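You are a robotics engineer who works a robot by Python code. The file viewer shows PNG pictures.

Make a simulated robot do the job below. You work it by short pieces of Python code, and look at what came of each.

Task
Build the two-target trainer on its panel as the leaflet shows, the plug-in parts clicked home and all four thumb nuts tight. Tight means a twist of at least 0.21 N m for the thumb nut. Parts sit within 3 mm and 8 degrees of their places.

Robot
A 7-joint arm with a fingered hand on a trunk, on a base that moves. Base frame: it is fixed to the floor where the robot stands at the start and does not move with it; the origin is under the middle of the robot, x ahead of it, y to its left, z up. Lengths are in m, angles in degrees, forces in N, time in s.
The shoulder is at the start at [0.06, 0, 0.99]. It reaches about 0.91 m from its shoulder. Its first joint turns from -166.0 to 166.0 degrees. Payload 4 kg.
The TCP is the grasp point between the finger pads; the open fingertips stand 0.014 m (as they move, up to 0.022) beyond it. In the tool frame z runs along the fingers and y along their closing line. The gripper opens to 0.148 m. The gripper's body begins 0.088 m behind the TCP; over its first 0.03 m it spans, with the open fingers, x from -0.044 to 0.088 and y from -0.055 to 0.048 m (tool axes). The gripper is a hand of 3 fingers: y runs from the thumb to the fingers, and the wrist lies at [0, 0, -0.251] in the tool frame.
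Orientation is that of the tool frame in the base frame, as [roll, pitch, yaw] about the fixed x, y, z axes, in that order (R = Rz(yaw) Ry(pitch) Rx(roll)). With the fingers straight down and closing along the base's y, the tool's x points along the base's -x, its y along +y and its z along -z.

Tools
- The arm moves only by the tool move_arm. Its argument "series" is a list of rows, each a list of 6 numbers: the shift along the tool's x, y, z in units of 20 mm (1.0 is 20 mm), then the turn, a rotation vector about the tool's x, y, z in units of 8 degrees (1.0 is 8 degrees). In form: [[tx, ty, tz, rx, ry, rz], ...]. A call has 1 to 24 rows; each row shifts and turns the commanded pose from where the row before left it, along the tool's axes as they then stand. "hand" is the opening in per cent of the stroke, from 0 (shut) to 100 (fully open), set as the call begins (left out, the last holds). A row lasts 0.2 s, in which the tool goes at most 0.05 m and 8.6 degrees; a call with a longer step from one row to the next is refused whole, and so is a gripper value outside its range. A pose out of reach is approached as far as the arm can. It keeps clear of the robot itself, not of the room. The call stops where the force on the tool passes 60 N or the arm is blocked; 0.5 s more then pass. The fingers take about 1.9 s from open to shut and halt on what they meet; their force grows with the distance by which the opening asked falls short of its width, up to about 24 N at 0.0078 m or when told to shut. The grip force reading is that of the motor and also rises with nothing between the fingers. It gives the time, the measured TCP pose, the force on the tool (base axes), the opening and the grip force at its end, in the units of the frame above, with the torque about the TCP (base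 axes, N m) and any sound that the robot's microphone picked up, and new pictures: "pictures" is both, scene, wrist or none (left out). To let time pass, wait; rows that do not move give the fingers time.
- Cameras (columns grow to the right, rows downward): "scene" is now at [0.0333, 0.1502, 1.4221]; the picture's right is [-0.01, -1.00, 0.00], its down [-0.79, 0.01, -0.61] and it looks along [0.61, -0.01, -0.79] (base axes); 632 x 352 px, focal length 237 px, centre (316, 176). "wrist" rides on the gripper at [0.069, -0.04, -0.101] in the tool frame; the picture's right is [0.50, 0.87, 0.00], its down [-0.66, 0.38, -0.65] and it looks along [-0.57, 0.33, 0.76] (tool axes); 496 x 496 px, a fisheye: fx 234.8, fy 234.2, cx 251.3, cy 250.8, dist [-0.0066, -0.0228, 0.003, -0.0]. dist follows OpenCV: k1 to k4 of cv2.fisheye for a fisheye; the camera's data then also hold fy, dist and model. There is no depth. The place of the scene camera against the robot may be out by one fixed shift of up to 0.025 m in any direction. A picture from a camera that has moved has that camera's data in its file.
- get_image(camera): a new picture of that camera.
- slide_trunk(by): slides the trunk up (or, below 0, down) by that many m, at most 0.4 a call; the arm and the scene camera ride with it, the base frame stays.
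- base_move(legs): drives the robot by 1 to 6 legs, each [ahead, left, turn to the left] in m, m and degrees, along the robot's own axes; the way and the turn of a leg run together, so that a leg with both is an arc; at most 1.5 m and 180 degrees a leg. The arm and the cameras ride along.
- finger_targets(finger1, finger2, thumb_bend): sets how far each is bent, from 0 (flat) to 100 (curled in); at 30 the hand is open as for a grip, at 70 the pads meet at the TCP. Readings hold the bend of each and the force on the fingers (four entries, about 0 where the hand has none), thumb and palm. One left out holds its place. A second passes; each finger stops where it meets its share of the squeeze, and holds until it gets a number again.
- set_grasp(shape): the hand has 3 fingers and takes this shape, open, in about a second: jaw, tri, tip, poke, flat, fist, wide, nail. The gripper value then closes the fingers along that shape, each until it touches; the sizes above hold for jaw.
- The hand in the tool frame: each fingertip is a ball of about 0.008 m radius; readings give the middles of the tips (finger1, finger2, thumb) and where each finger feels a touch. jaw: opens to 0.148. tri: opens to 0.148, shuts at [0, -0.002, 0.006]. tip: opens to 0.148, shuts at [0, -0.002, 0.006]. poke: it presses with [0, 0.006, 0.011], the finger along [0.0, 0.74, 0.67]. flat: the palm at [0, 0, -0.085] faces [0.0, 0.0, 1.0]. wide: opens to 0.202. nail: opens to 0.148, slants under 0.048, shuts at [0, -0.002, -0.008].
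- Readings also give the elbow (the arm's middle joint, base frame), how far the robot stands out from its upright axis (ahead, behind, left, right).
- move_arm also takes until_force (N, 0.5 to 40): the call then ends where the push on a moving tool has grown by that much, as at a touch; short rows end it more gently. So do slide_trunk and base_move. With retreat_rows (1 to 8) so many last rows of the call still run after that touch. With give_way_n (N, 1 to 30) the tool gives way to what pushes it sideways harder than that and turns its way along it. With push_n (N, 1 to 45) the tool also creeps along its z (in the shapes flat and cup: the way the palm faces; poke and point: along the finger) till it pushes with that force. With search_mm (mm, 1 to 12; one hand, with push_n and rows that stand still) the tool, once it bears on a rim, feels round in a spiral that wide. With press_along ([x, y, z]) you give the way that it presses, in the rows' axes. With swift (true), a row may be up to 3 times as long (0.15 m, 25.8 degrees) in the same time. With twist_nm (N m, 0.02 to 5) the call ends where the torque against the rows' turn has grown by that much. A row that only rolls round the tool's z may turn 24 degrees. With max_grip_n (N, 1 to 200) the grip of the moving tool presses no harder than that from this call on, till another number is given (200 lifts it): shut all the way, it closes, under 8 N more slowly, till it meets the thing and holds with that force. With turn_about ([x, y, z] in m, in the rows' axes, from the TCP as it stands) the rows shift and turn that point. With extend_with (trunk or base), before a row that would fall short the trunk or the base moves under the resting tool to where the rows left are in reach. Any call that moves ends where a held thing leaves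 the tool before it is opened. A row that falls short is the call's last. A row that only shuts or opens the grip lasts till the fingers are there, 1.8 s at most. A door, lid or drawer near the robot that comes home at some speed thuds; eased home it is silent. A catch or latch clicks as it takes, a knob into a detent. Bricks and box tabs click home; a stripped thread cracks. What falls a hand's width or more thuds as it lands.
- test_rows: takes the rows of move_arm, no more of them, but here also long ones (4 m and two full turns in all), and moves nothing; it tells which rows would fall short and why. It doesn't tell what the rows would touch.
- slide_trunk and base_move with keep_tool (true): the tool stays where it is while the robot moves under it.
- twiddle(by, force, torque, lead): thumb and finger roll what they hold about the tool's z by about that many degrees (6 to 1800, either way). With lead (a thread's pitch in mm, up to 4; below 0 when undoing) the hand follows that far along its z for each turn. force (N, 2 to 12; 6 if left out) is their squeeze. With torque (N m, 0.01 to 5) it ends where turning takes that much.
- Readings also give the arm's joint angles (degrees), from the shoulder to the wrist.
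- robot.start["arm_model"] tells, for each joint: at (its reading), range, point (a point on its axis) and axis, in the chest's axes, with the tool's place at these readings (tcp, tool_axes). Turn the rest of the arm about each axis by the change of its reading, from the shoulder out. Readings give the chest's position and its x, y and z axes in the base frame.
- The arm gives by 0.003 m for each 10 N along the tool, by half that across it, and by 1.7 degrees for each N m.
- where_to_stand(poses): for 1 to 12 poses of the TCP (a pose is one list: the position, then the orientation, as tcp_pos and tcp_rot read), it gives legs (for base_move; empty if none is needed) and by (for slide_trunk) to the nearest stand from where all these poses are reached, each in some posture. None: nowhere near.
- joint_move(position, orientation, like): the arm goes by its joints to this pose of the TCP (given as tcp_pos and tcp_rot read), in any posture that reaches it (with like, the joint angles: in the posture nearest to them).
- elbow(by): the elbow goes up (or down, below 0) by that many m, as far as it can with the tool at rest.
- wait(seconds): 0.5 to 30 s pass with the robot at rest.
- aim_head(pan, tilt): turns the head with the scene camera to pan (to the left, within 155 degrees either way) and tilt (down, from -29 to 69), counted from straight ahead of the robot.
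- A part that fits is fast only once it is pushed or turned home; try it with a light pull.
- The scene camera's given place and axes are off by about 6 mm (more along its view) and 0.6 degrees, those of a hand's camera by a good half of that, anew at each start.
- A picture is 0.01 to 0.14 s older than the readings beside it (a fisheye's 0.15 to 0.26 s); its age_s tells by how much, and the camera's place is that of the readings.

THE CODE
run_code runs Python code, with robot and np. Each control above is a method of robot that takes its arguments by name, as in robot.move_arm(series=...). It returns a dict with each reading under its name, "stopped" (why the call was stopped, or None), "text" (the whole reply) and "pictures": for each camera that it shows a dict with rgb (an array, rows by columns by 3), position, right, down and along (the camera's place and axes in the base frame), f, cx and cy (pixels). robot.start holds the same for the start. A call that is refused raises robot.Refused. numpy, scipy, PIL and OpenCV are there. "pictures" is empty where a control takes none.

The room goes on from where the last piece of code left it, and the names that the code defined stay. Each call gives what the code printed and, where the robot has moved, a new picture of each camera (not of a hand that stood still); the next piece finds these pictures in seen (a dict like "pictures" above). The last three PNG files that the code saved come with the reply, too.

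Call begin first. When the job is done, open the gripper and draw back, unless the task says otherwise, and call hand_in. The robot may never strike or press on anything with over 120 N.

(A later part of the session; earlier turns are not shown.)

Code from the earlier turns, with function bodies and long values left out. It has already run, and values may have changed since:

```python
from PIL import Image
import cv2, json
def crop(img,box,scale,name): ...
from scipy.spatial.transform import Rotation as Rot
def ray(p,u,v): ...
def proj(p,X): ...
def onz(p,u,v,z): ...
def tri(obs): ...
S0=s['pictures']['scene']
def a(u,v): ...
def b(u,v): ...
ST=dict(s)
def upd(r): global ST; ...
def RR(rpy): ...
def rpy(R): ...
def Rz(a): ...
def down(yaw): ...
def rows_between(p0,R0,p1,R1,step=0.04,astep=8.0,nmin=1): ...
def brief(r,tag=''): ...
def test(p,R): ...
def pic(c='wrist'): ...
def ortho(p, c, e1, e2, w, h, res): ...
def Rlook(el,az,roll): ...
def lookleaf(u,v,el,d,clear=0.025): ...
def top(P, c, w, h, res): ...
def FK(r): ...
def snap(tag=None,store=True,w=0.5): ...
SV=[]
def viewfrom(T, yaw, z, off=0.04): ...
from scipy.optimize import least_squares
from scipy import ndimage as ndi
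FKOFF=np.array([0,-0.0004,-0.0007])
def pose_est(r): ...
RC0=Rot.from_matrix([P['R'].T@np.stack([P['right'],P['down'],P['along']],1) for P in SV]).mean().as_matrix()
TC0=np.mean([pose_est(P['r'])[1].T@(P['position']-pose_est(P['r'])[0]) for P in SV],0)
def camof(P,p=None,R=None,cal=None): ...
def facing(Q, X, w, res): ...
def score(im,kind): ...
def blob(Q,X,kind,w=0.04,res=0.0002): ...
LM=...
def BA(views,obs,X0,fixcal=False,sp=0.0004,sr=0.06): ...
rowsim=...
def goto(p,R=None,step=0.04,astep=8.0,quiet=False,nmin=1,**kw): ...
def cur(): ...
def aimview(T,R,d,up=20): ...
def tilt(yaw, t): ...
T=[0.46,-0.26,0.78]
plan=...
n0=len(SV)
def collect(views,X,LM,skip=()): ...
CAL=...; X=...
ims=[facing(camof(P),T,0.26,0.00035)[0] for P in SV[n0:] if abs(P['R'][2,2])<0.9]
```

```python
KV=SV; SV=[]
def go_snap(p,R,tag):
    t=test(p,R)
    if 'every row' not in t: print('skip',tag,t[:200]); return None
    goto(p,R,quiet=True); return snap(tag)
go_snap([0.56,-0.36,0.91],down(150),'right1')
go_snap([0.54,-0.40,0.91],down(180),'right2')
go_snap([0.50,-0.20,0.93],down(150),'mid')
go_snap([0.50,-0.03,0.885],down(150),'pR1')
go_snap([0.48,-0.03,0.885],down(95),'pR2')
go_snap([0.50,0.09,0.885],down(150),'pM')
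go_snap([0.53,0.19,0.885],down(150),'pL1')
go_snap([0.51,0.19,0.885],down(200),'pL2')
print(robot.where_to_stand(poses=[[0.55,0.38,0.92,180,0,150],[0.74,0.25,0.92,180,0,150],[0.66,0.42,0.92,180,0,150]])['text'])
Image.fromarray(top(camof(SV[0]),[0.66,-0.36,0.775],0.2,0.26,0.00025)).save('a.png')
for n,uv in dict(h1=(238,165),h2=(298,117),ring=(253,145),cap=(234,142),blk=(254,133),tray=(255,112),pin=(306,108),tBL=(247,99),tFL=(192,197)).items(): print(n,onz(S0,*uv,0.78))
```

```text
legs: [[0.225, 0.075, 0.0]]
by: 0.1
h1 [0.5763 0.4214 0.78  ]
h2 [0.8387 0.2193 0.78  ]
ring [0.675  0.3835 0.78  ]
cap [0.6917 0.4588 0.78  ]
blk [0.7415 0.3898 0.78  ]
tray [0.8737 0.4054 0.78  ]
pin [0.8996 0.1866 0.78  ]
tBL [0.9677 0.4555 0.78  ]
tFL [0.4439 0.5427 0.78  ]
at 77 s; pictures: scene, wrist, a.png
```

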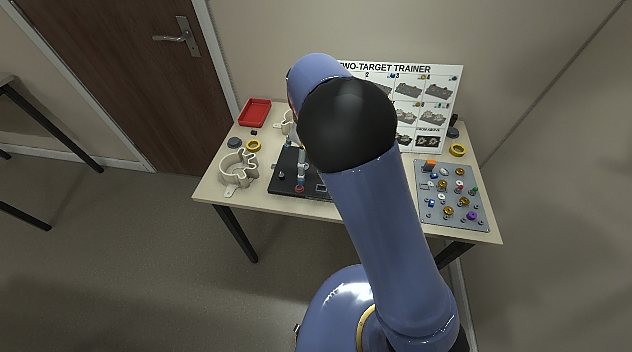

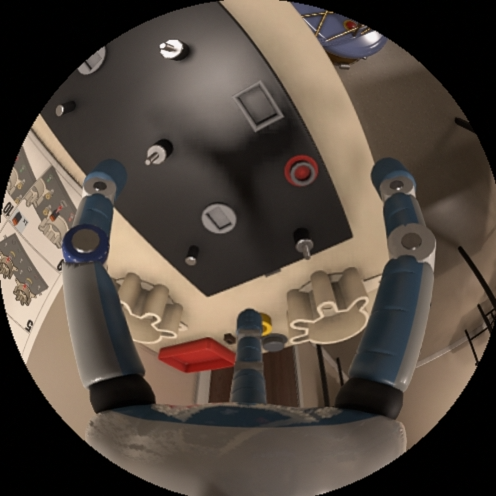

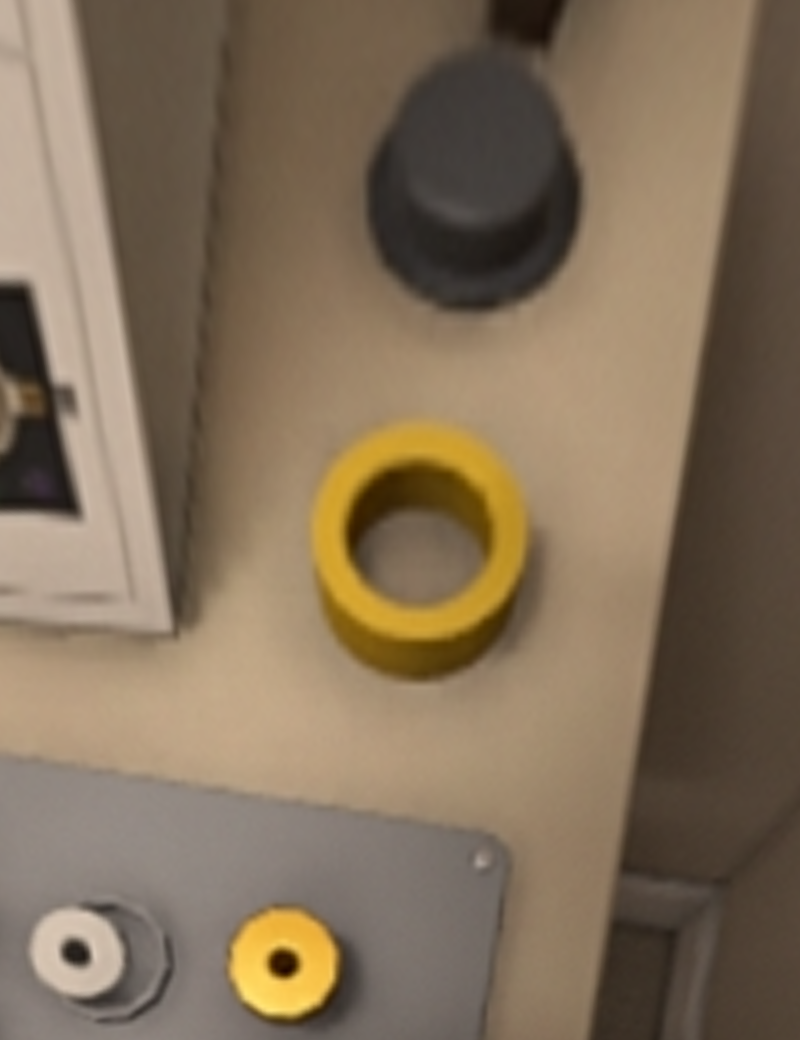

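```python
goto([0.45,0.25,0.98],down(150),quiet=True)
go_snap([0.52,0.40,0.92],down(150),'L1')
go_snap([0.57,0.36,0.92],down(170),'L2')
goto([0.42,0.40,1.0],down(100),quiet=True)
B1=go_snap([0.25,0.42,1.0],down(60),'body1')
Image.fromarray(B1['rgb']).resize((992,992),Image.LANCZOS).save('a.png')
Image.fromarray(top(camof(SV[-3]),[0.62,0.40,0.77],0.28,0.34,0.0003)).save('b.png')
Image.fromarray(top(camof(SV[-2]),[0.76,0.3,0.77],0.4,0.4,0.0004)).save('c.png')
```

```text
at 87 s; pictures: scene, wrist, a.png, b.png, c.png
```

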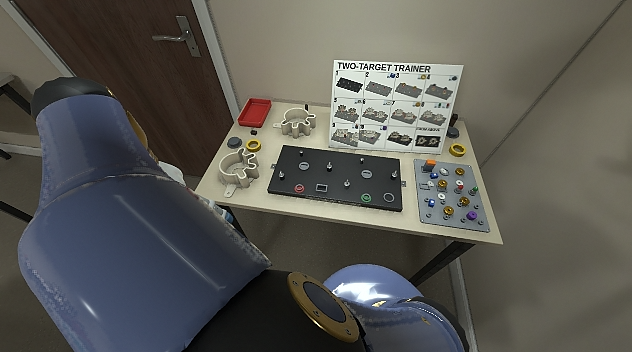

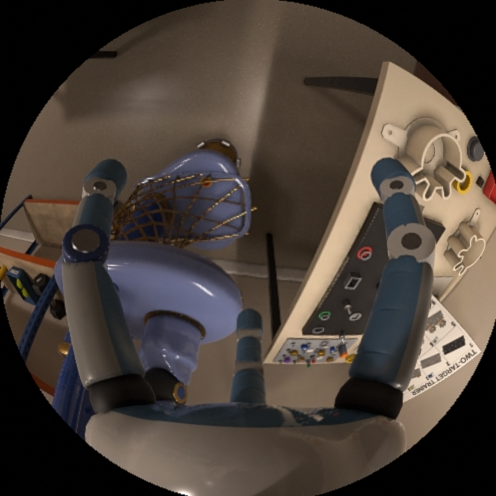

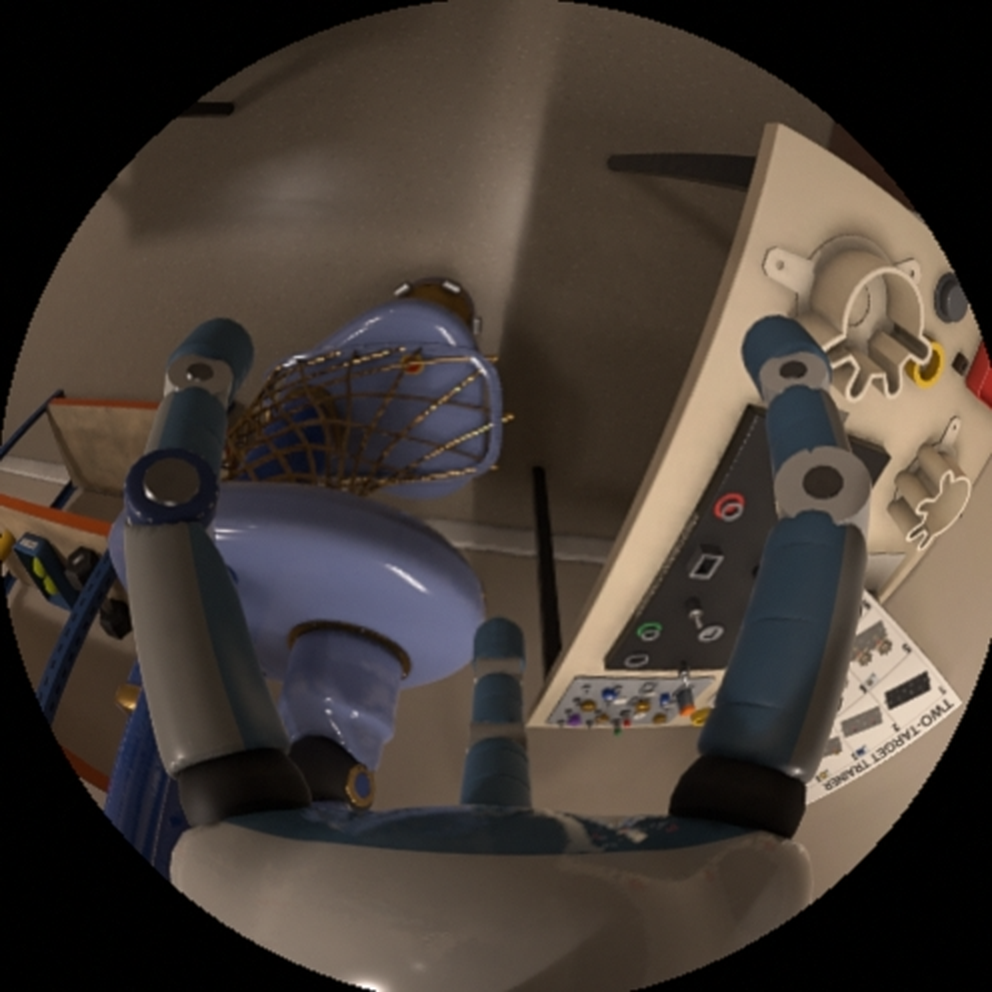

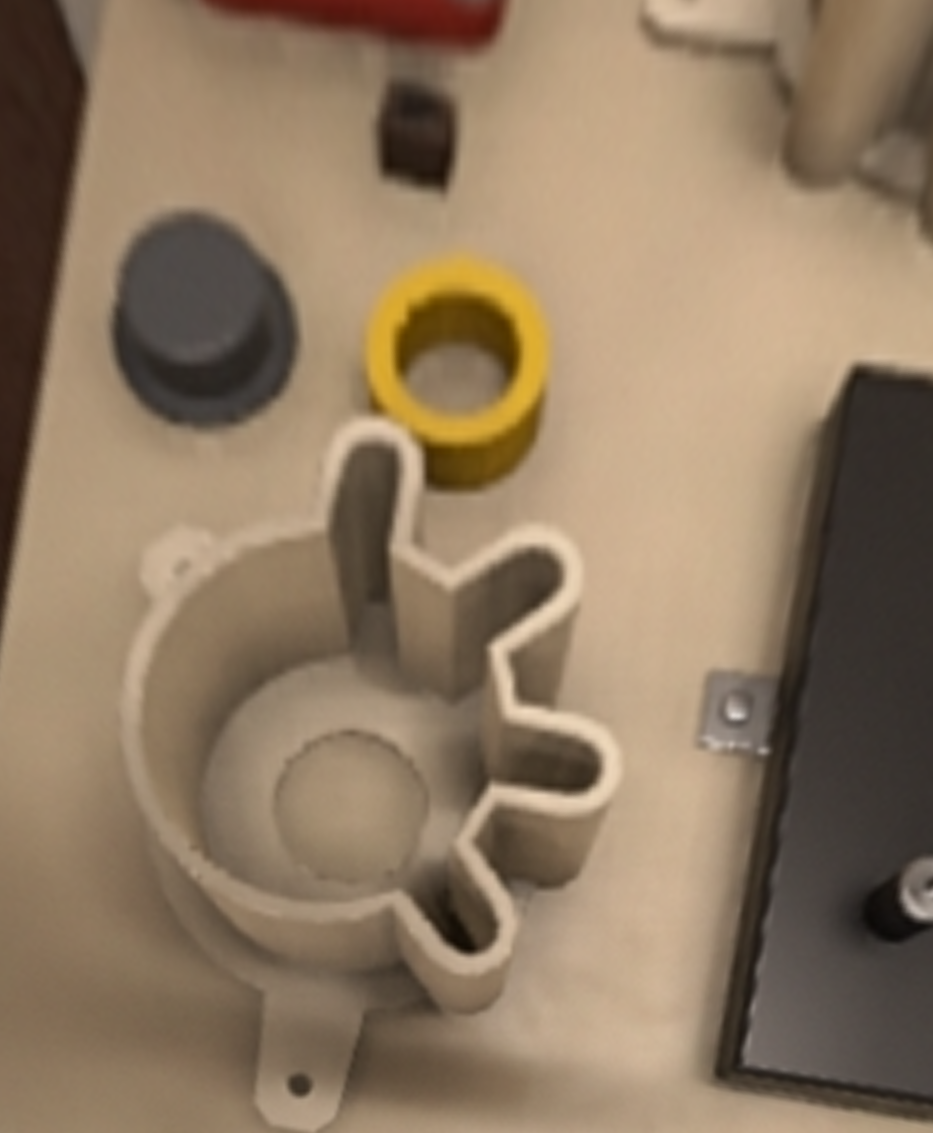

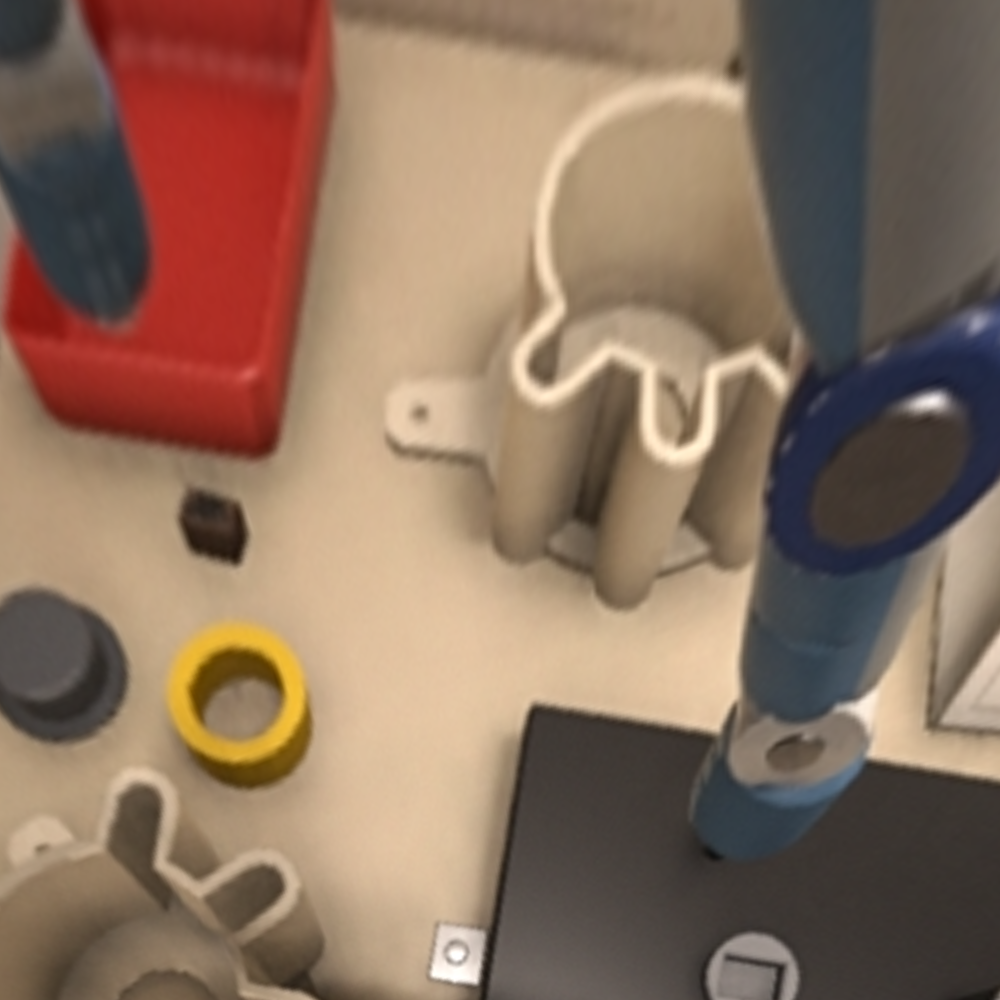

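```python
def ony(Q,u,v,y):
    d=ray(Q,u,v); o=Q['position']; return o+d*(y-o[1])/d[1]
Q=camof(B1)
print('disc front',ony(Q,242,302,0),'base front',ony(Q,250,205,0),'legs',onz(Q,305,81,0),onz(Q,269,234,0))
r=upd(robot.slide_trunk(by=0.15)); brief(r); print(r['chest position'],r['trunk travel left (down, up)'])
R=tilt(60,35)
p=np.array([0.22,0.38,0.80])
print(test(p,R))
```

```text
disc front [0.2281 0.     0.7326] base front [0.2451 0.     0.2405] legs [0.4823 0.5225 0.    ] [ 0.3545 -0.3377  0.    ]
 t 89.0 pos [0.2503, 0.4193, 1.1495] rot [179.9, 0.2, 60.1] F [0.5, 0.0, 0.4] T [-0.01, -0.02, -0.01] w 0.1481 gf 0.0 stop None 
[0.0009, -0.0, 1.1381] [-0.575, 0.015]
every row is in reach
fingertips at the last pose, as now bent (base frame): [[0.29, 0.411, 0.773], [0.219, 0.31, 0.843], [0.148, 0.41, 0.773]]
at 89 s; pictures: scene, wrist
```

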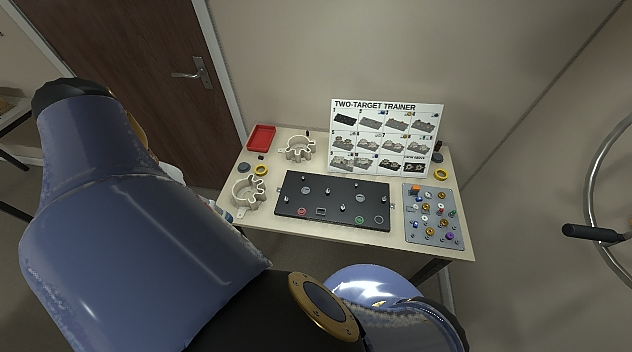

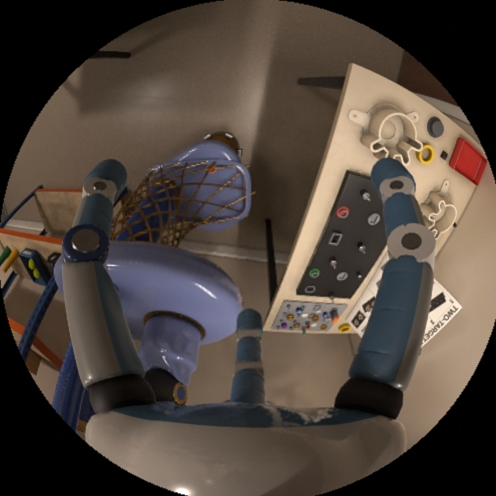

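```python
B2=go_snap([0.20,0.40,0.80],tilt(60,35),'body2')
Q=camof(B2)
im=ortho(Q,[0.15,0,0.65],[-1,0,0],[0,0,1],0.9,0.9,0.001).copy()
for x in np.arange(-0.2,0.6,0.1):
    u=int(450-(x-0.15)*1000); cv2.line(im,(u,0),(u,899),(0,255,0),1); cv2.putText(im,'%.1f'%x,(u,15),0,0.5,(255,255,0))
for z in np.arange(0.3,1.1,0.1):
    v=int(450-(z-0.65)*1000); cv2.line(im,(0,v),(899,v),(0,255,0),1); cv2.putText(im,'%.1f'%z,(0,v),0,0.5,(255,255,0))
Image.fromarray(im).save('a.png'); print(ST['stands out'])
```

```text
[0.281, 0.285, 0.609, 0.261]
at 92 s; pictures: scene, wrist, a.png
```

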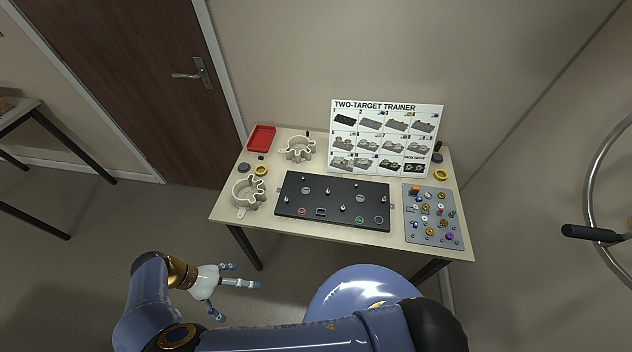

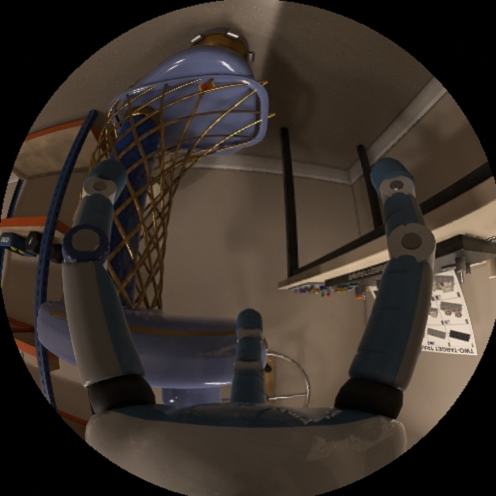

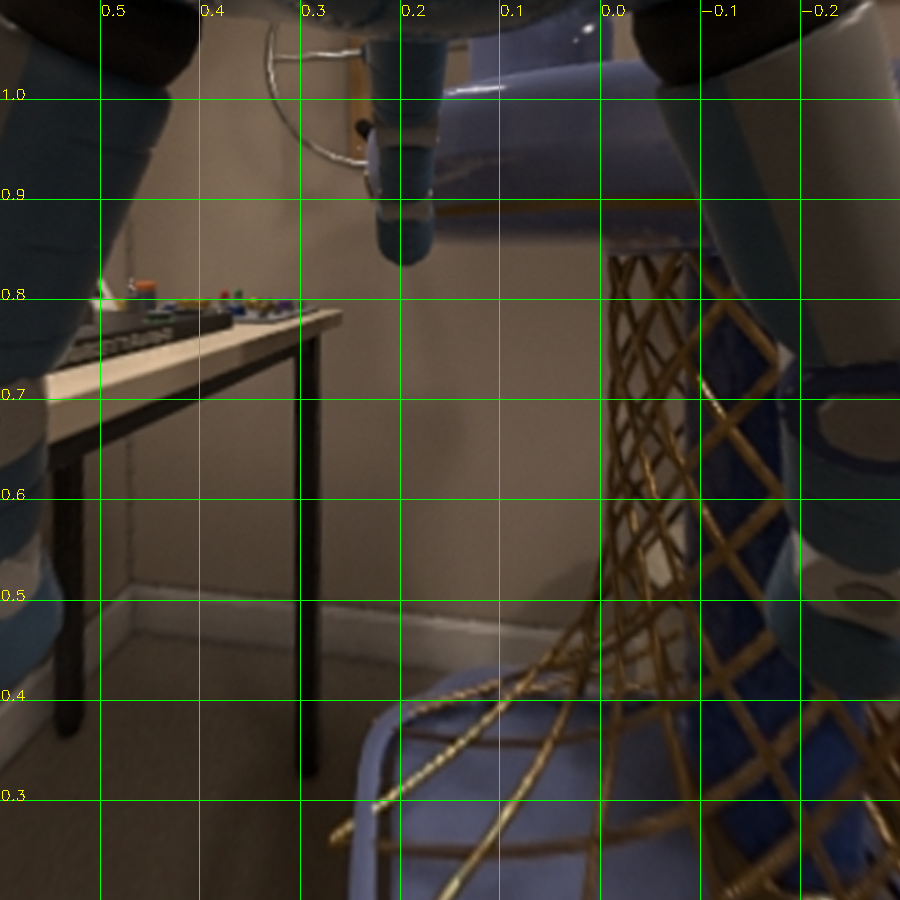

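```python
goto([0.22,0.40,0.98],down(60),quiet=True)
goto([0.42,0.25,0.98],down(110),quiet=True)
PV=[P for P in SV if P['tag'] in('mid','pR1','pR2','pM','pL1','pL2')]
OV=SV; SV=[]
for T_,yaw in [((0.53,0.19),110),((0.53,0.19),60),((0.53,0.19),0),((0.50,0.09),-20),((0.49,-0.02),0),((0.49,-0.02),60),((0.49,-0.02),130),((0.49,-0.02),185)]:
    p,R=viewfrom(T_,yaw,0.875,0.05)
    go_snap(p,R,'p')
PV+=SV
ims=[top(camof(P),[0.52,0.08,0.785],0.44,0.28,0.0008) for P in SV]
Image.fromarray(np.vstack([np.hstack(ims[i:i+2]) for i in range(0,len(ims)-1,2)])).save('a.png')
```

```text
at 112 s; pictures: scene, wrist, a.png
```

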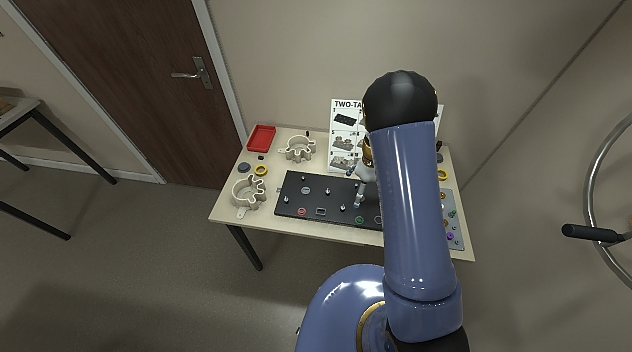

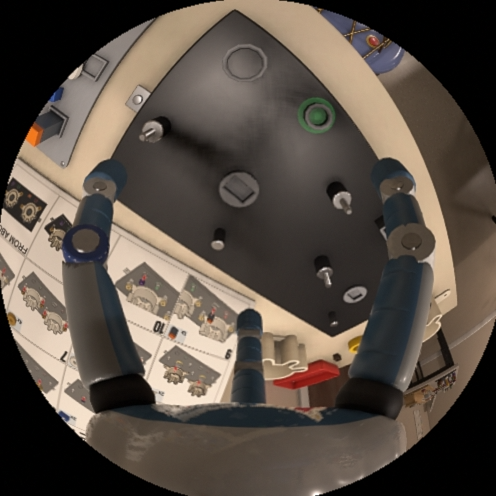

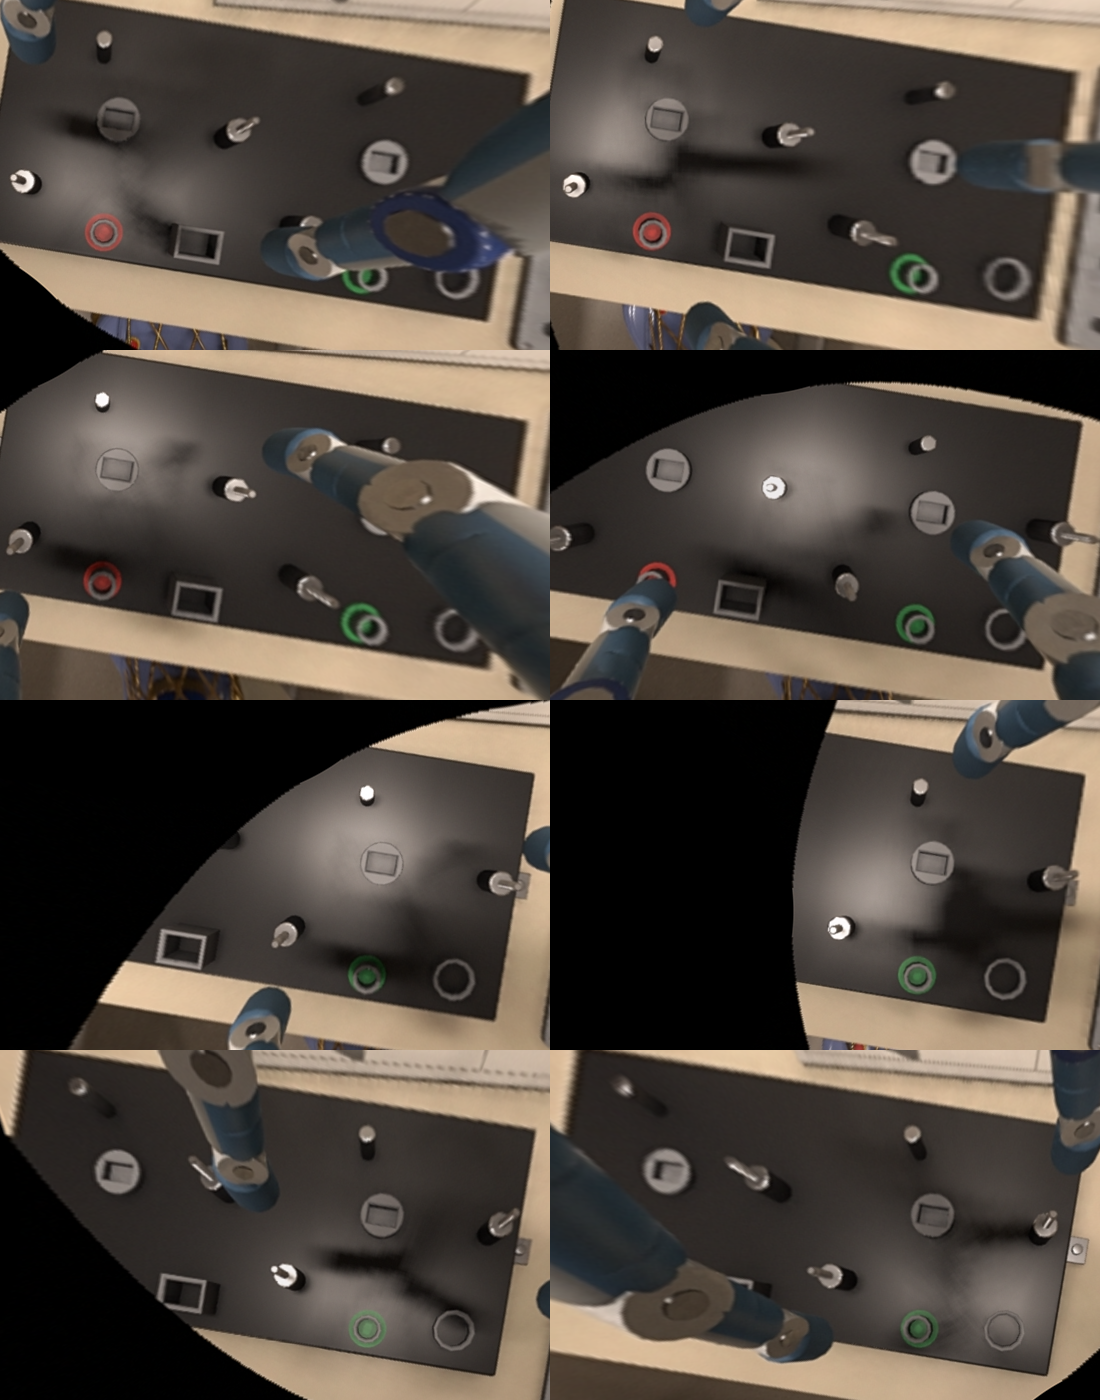

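```python
from scipy.signal import fftconvolve
def handmask():
    m=np.zeros((496,496),np.uint8); cv2.circle(m,(248,248),240,1,-1)
    for poly in ([(80,175),(100,152),(130,160),(128,200),(116,260),(160,385),(160,400),(85,420),(58,270),(58,230)],[(368,160),(395,152),(418,175),(420,220),(441,240),(438,300),(410,420),(332,400),(378,260),(380,215)],[(232,312),(250,303),(268,312),(272,410),(226,410)],[(80,400),(415,400),(415,496),(80,496)]):
        cv2.fillPoly(m,[np.array(poly,np.int32)],0)
    return m
HM=handmask()
def chan(im,ch):
    f=im.astype(np.float32)
    if ch=='g': return np.log(f.mean(2)+15)
    if ch=='green': return (2*f[...,1]-f[...,0]-f[...,2])/(f.sum(2)+30)*3
    if ch=='red': return (2*f[...,0]-f[...,1]-f[...,2])/(f.sum(2)+30)*2
    if ch=='yellow': return (f[...,0]+f[...,1]-2*f[...,2])/(f.sum(2)+30)*2
    if ch=='purple': return (f[...,0]+f[...,2]-2*f[...,1])/(f.sum(2)+30)*2
def circfit(Q,X,circs,ch='g',srch=0.004,res=0.0002,mask=None,arc=None):
    # circs: list of (radius, polarity) ; polarity +1: bright inside
    rm=max(c[0] for c in circs); w=2*(rm+srch+0.002); n=int(w/res)|1; w=n*res+1e-9
    im=top(Q,X,w,w,res); Qm=dict(Q); Qm['rgb']=(HM if mask is None else mask).astype(np.float32); vm=top(Qm,X,w,w,res)>0.9
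    g=cv2.GaussianBlur(chan(im,ch),(0,0),1.5); gx=cv2.Sobel(g,-1,1,0)/8/res/1000; gy=cv2.Sobel(g,-1,0,1)/8/res/1000
    mag=np.hypot(gx,gy)+1e-9; sc_=np.tanh(mag/0.6)/mag*vm; gx*=sc_; gy*=sc_
    k=int(srch/res); c0=n//2; th=np.linspace(0,2*np.pi,72,endpoint=False)
    dx,dy=np.meshgrid(np.arange(-k,k+1),np.arange(-k,k+1)); S=np.zeros(dx.shape); vis=0
    for r,pol in circs:
        xs=(c0+dx[...,None]+np.cos(th)*r/res); ys=(c0+dy[...,None]+np.sin(th)*r/res)
        S+=-pol*(ndi.map_coordinates(gx,[ys,xs],order=1)*np.cos(th)+ndi.map_coordinates(gy,[ys,xs],order=1)*np.sin(th)).mean(-1)/len(circs)
        vis+=ndi.map_coordinates(vm.astype(float),[ys[k,k],xs[k,k]],order=1).mean()/len(circs)
    j,i=np.unravel_index(S.argmax(),S.shape)
    if vis<0.8 or min(i,j)==0 or max(i,j)==2*k: return None
    ii=i+0.5*(S[j,i-1]-S[j,i+1])/(S[j,i-1]-2*S[j,i]+S[j,i+1]); jj=j+0.5*(S[j-1,i]-S[j+1,i])/(S[j-1,i]-2*S[j,i]+S[j+1,i])
    Xp=np.array(X,float)+np.array([-(jj-k)*res,-(ii-k)*res,0])
    return Xp,S.max(),im
def t2w(u,v): return [0.52-(v-175)*0.0008,0.08-(u-275)*0.0008]
C={}
C['sR']=dict(X=t2w(383,163)+[0.786],c=[(0.017,1)])
C['sL']=dict(X=t2w(118,120)+[0.786],c=[(0.017,1)])
C['gp']=dict(X=t2w(367,277)+[0.781],c=[(0.0148,1)],ch='green')
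C['rp']=dict(X=t2w(103,232)+[0.781],c=[(0.0148,1)],ch='red')
C['gh']=dict(X=t2w(367,277)+[0.791],c=[(0.0105,1),(0.0075,-1)])
C['rh']=dict(X=t2w(103,232)+[0.791],c=[(0.0105,1),(0.0075,-1)])
C['kh']=dict(X=t2w(455,279)+[0.786],c=[(0.016,1),(0.013,-1)])
C['shR1']=dict(X=[0.497,-0.094,0.80],c=[(0.009,1)])
C['shR2']=dict(X=[0.456,0.063,0.80],c=[(0.009,1)])
C['shL1']=dict(X=[0.530,0.118,0.80],c=[(0.009,1)])
C['shL2']=dict(X=[0.490,0.274,0.80],c=[(0.009,1)])
C['pR']=dict(X=[0.563,0.003,0.80],c=[(0.006,1)])
C['pL']=dict(X=[0.597,0.214,0.80],c=[(0.006,1)])
def obsC(views,C,srch,thr=0.25,maxang=55):
    obs=[]
    for i,P in enumerate(views):
        Q=camof(P)
        for n,c in C.items():
            d=np.array(c['X'])-Q['position']
            if np.degrees(np.arccos(-d[2]/np.linalg.norm(d)))>maxang: continue
            o=circfit(Q,c['X'],c['c'],c.get('ch','g'),srch)
            if o is not None and o[1]>thr: obs.append((i,n,proj(Q,o[0])))
    return obs
for it,sr in enumerate((0.005,0.003,0.0015)):
    obs=obsC(PV,C,sr)
    _,ps,Xs=BA(PV,obs,{n:c['X'] for n,c in C.items()},fixcal=True)
    for P,q in zip(PV,ps): P['pose']=q
    for n in C: C[n]['X']=Xs[n]
for n in C: print(n,C[n]['X'],sum(o[1]==n for o in obs))
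for P in PV: print(P['tag'],(P['pose'][0]-pose_est(P['r'])[0])*1000)
```

```text
rms px 0.5215648109355506 med 0.14266887377463888 cal [0. 0. 0.] [0. 0. 0.] sd [3. 3. 3.]
rms px 0.608648887369229 med 0.15853334283499976 cal [0. 0. 0.] [0. 0. 0.] sd [3. 3. 3.]
rms px 0.24141113275216441 med 0.1400707331434461 cal [0. 0. 0.] [0. 0. 0.] sd [3. 3. 3.]
sR [ 0.5294 -0.0063  0.7839] 7
sL [0.564  0.2061 0.7845] 7
gp [0.4384 0.0062 0.7772] 4
rp [0.4733 0.2181 0.775 ] 5
gh [0.4379 0.0057 0.7857] 10
rh [0.4726 0.218  0.7856] 5
kh [ 0.4367 -0.0637  0.7845] 7
shR1 [ 0.497 -0.094  0.8  ] 0
shR2 [0.456 0.063 0.8  ] 0
shL1 [0.53  0.118 0.8  ] 0
shL2 [0.49  0.274 0.8  ] 0
pR [0.563 0.003 0.8  ] 0
pL [0.597 0.214 0.8  ] 0
mid [0.0404 0.4885 0.1737]
pR1 [-0.0173 -0.1573 -0.0973]
pR2 [0.3492 0.0145 0.2401]
pM [0.0515 0.0355 0.611 ]
pL1 [-0.4025 -0.1837  0.1872]
pL2 [-0.2475  0.6004  0.1758]
p [-0.1856  0.9231 -0.1756]
p [-0.5491  0.0301 -0.2039]
p [ 0.0983 -0.3746 -0.2223]
p [-0.0292  0.2618 -0.2111]
p [ 0.1164 -0.8353 -0.2328]
p [-0.3966  0.0813 -0.1689]
p [ 1.1664 -0.3551  0.1155]
p [ 1.0548 -0.1945  0.0337]
at 112 s; pictures: none, as the robot has not moved
```

```python
for n,x in dict(shR1=(0.515,-0.091),shR2=(0.478,0.066),shL1=(0.550,0.122),shL2=(0.513,0.278),pR=(0.585,0.006),pL=(0.62,0.218)).items(): C[n]['X']=np.array([*x,0.80])
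for it,sr in enumerate((0.006,0.003,0.0015)):
    obs=obsC(PV,C,sr,maxang=42,thr=0.3)
    _,ps,Xs=BA(PV,obs,{n:c['X'] for n,c in C.items()},fixcal=True)
    for P,q in zip(PV,ps): P['pose']=q
    for n in C: C[n]['X']=Xs[n]
for n in C: print(n,C[n]['X'],sum(o[1]==n for o in obs))
def sideview(P,X,w=0.05,res=0.000125,ticks=True):
    Q=camof(P); X=np.array(X,float); d=X-Q['position']; d[2]=0; d/=np.linalg.norm(d); e1=np.array([d[1],-d[0],0])
    im=ortho(Q,X,e1,[0,0,1],w,w,res).copy(); n=im.shape[0]
    if ticks:
        for z in np.arange(np.ceil((X[2]-w/2)*200)/200,X[2]+w/2,0.005):
            v=int(n/2-(z-X[2])/res); cv2.line(im,(0,v),(12,v),(0,255,0),1); cv2.putText(im,'%.0f'%(z*1000),(14,v+4),0,0.4,(0,255,0)); cv2.line(im,(n//2-3,v),(n//2+3,v),(255,0,0),1)
    return im
P=PV[-1]
ims=[sideview(P,[*C[n]['X'][:2],0.795],0.06,0.00015) for n in('shL1','shR2','pR')]
ims2=[sideview(PV[-2],[*C['sL']['X'][:2],0.795],0.06,0.00015),sideview(PV[8],[*C['gh']['X'][:2],0.795],0.06,0.00015),sideview(PV[8],[*C['shR2']['X'][:2],0.795],0.06,0.00015)]
Image.fromarray(np.vstack([np.hstack(ims),np.hstack(ims2)])).save('a.png')
```

```text
rms px 0.21745159026722635 med 0.09769205705782014 cal [0. 0. 0.] [0. 0. 0.] sd [3. 3. 3.]
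rms px 0.21477109926131313 med 0.09531599067207708 cal [0. 0. 0.] [0. 0. 0.] sd [3. 3. 3.]
rms px 0.21463612777245825 med 0.09621307337581442 cal [0. 0. 0.] [0. 0. 0.] sd [3. 3. 3.]
sR [ 0.5294 -0.0062  0.7841] 7
sL [0.5641 0.206  0.7841] 5
gp [0.4379 0.0055 0.7832] 5
rp [0.4737 0.2189 0.7752] 1
gh [0.4379 0.0059 0.7853] 7
rh [0.4725 0.2179 0.7852] 3
kh [ 0.4367 -0.0637  0.7844] 7
shR1 [ 0.5152 -0.0931  0.7991] 7
shR2 [0.4778 0.0654 0.7991] 10
shL1 [0.55   0.1192 0.7992] 8
shL2 [0.5126 0.2777 0.7989] 5
pR [0.5822 0.0056 0.7991] 6
pL [0.6161 0.2182 0.801 ] 3
at 112 s; pictures: a.png
```

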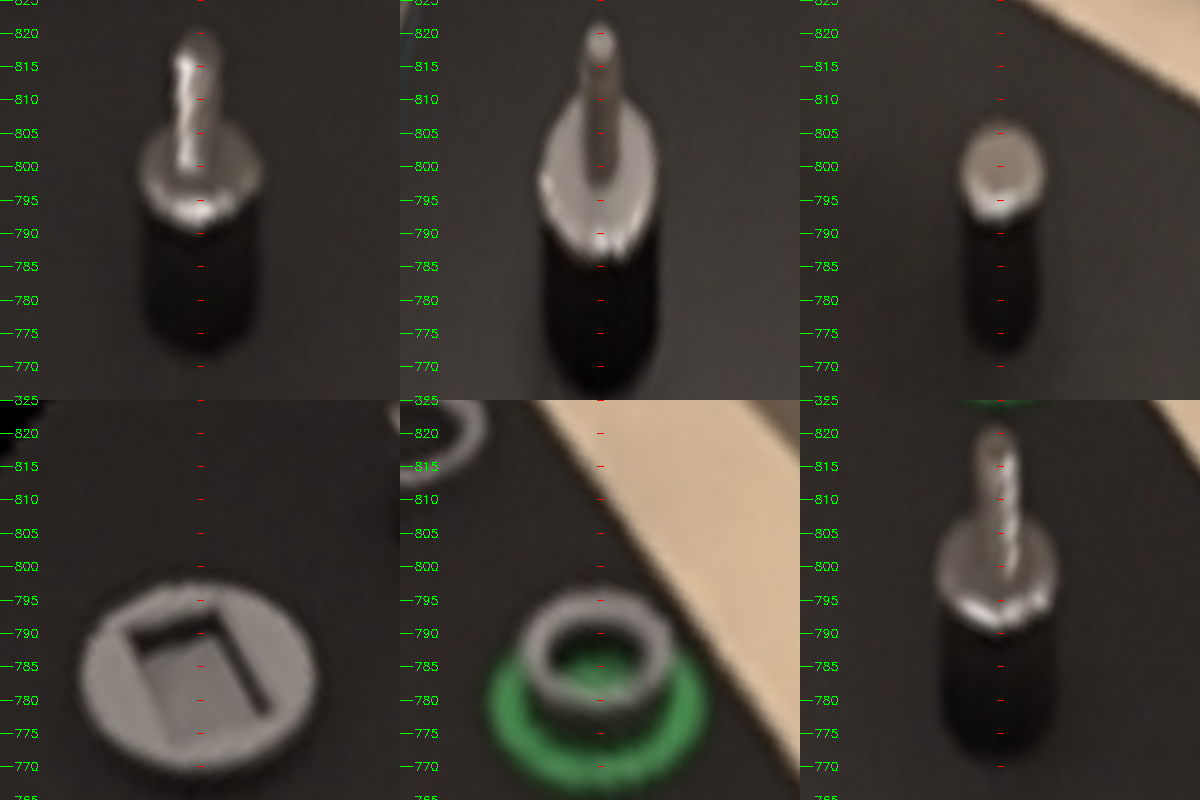

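```python
goto([0.46,-0.10,0.90],down(150),quiet=True)
Z=[0,0,0,0,0,0]
def hand(h,n=1,**kw):
    r=upd(robot.move_arm(series=[Z]*n,hand=float(h),**kw)); return r
ims=[]
for shp in ('tip','nail'):
    r=upd(robot.set_grasp(shape=shp))
    for h in (50,30,20,15,10,5):
        r=hand(h); print(shp,h,r['t'],r['width'],r['bend'],r['fingertips'],r['gripper_force'])
        if h in(30,15):
            robot.wait(seconds=0.5); ims.append(pic()['rgb'])
Image.fromarray(np.vstack([np.hstack(ims[:2]),np.hstack(ims[2:])])).save('a.png')
```

```text
tip 50 116.6 0.0728 [51.0, 51.0, 49.0] [[0.0377, 0.0222, 0.0067], [-0.0381, 0.0215, 0.0062], [-0.0002, -0.0452, 0.0056]] 0.0
tip 30 117.9 0.0434 [59.0, 59.0, 58.0] [[0.0239, 0.0146, 0.006], [-0.0236, 0.0145, 0.0055], [0.0003, -0.0302, 0.0054]] 0.0
tip 20 119.5 0.0294 [63.0, 63.0, 62.0] [[0.0176, 0.0117, 0.0047], [-0.0193, 0.0092, 0.0051], [0.0001, -0.0218, 0.0054]] 0.0
tip 15 120.8 0.0234 [64.0, 64.0, 64.0] [[0.0162, 0.0095, 0.0045], [-0.0165, 0.0096, 0.0052], [-0.0001, -0.0186, 0.0061]] 0.0
tip 10 122.2 0.0161 [70.0, 70.0, 66.0] [[0.0084, 0.0047, 0.0027], [-0.0085, 0.0045, 0.0042], [0.0002, -0.0118, 0.004]] 0.0
tip 5 123.1 0.0079 [69.0, 70.0, 68.0] [[0.009, 0.0052, 0.005], [-0.0084, 0.0047, 0.005], [0.0, -0.0108, 0.0053]] 0.2
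nail 50 126.2 0.0725 [50.0, 50.0, 50.0] [[0.0389, 0.0221, 0.006], [-0.0372, 0.0219, 0.0059], [0.0001, -0.0455, 0.0064]] 0.0
nail 30 127.7 0.0421 [63.0, 63.0, 51.0] [[0.0249, 0.015, -0.0081], [-0.0247, 0.0156, -0.0093], [0.0002, -0.0297, -0.008]] 0.1
nail 20 129.5 0.0292 [70.0, 70.0, 55.0] [[0.0173, 0.0108, -0.0094], [-0.0163, 0.0097, -0.0096], [0.0006, -0.0221, -0.01]] 0.0
nail 15 130.4 0.0221 [72.0, 72.0, 58.0] [[0.0137, 0.0085, -0.0099], [-0.014, 0.0082, -0.0102], [0.0004, -0.0183, -0.0097]] 0.0
nail 10 132.1 0.0143 [72.0, 72.0, 59.0] [[0.0123, 0.0064, -0.0082], [-0.0137, 0.0071, -0.0093], [0.0001, -0.0158, -0.0084]] 0.1
nail 5 133.1 0.0074 [74.0, 74.0, 62.0] [[0.0079, 0.0049, -0.0093], [-0.0075, 0.0048, -0.0088], [0.0005, -0.0108, -0.0086]] 0.0
at 133 s; pictures: scene, wrist, a.png
```

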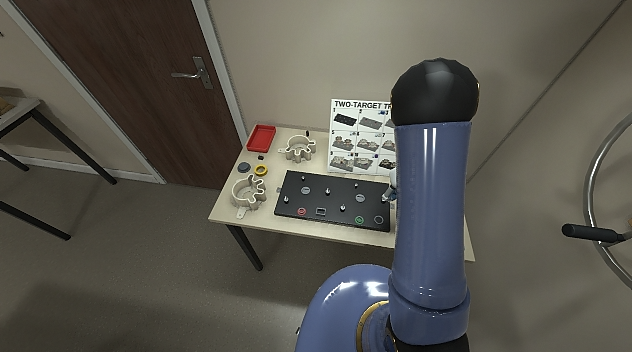

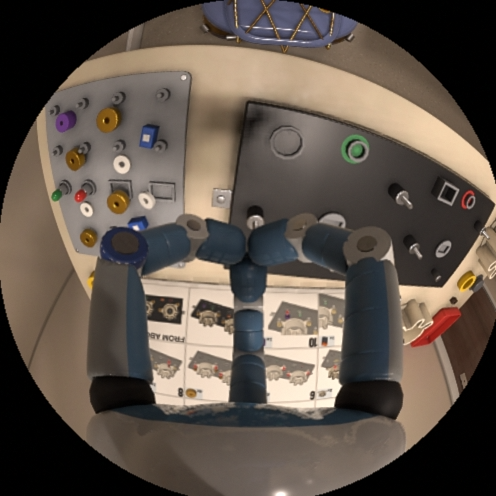

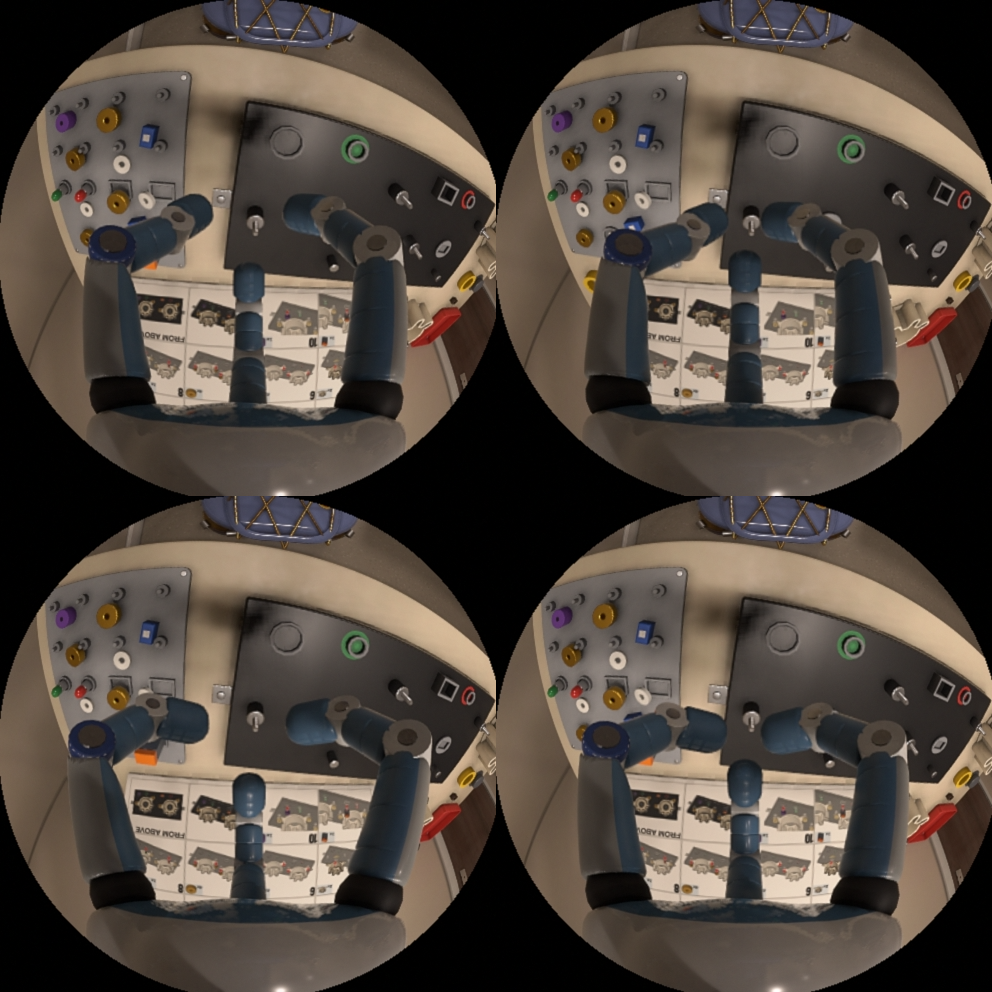

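```python
def toolcam(P=None,cal=None):
    return camof(P or KV[0],np.zeros(3),np.eye(3),cal)
Qt=toolcam()
e_r=np.array([np.cos(np.radians(30)),np.sin(np.radians(30)),0]); e_n=np.array([0.5,-0.866,0])
def onplane(Q,u,v,n,d):
    r_=ray(Q,u,v); o=Q['position']; return o+r_*(d-o@n)/(r_@n)
for nme,uv in dict(tip30_dip=(328,208),tip30_pip=(376,242),tip15_dip=(806-496,211),nail30_dip=(344,704-496),nail30_pip=(407,736-496),nail15_dip=(822-496,713-496),open_dip=(397,185),open_pip=(411,241)).items():
    X_=onplane(Qt,*uv,e_n,0.008); print(nme,X_@e_r,X_[2])
out=[]
for im,tips in ((ims[0],[[0.0239, 0.0146, 0.006], [-0.0236, 0.0145, 0.0055], [0.0003, -0.0302, 0.0054]]),(KV[3]['rgb'],KV[3]['tips'])):
    Q=dict(Qt); Q['rgb']=im
    big=cv2.resize(im,None,fx=3,fy=3,interpolation=cv2.INTER_CUBIC)
    for cal,col in ((CAL,(0,255,0)),(dict(t=TC0,R=RC0),(255,0,0))):
        Q=toolcam(cal=cal)
        for t in np.array(tips):
            d=t-Q['position']; d/=np.linalg.norm(d); e1=np.cross(d,[0,0,1]); e1/=np.linalg.norm(e1); e2=np.cross(d,e1)
            th=np.linspace(0,2*np.pi,40)[:,None]; uv=proj(Q,t+0.008*(np.cos(th)*e1+np.sin(th)*e2))
            cv2.polylines(big,[np.round((uv+.5)*3-.5).astype(np.int32)],True,col,1)
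    out.append(big[430:1020,180:1330])
Image.fromarray(np.vstack(out)).save('a.png')
```

```text
tip30_dip 0.04579439462626259 -0.008472787266190399
tip30_pip 0.05623200978281717 -0.03831535672036605
tip15_dip 0.03771954347335492 -0.004955233354584684
nail30_dip 0.05207048305566344 -0.01314680163319723
nail30_pip 0.06641264414861507 -0.043227539096511905
nail15_dip 0.043291912826252776 -0.013946156011663144
open_dip 0.07901141690702014 -0.013006692649791096
open_pip 0.0674544897784233 -0.044357193248116586
at 133 s; pictures: a.png
```

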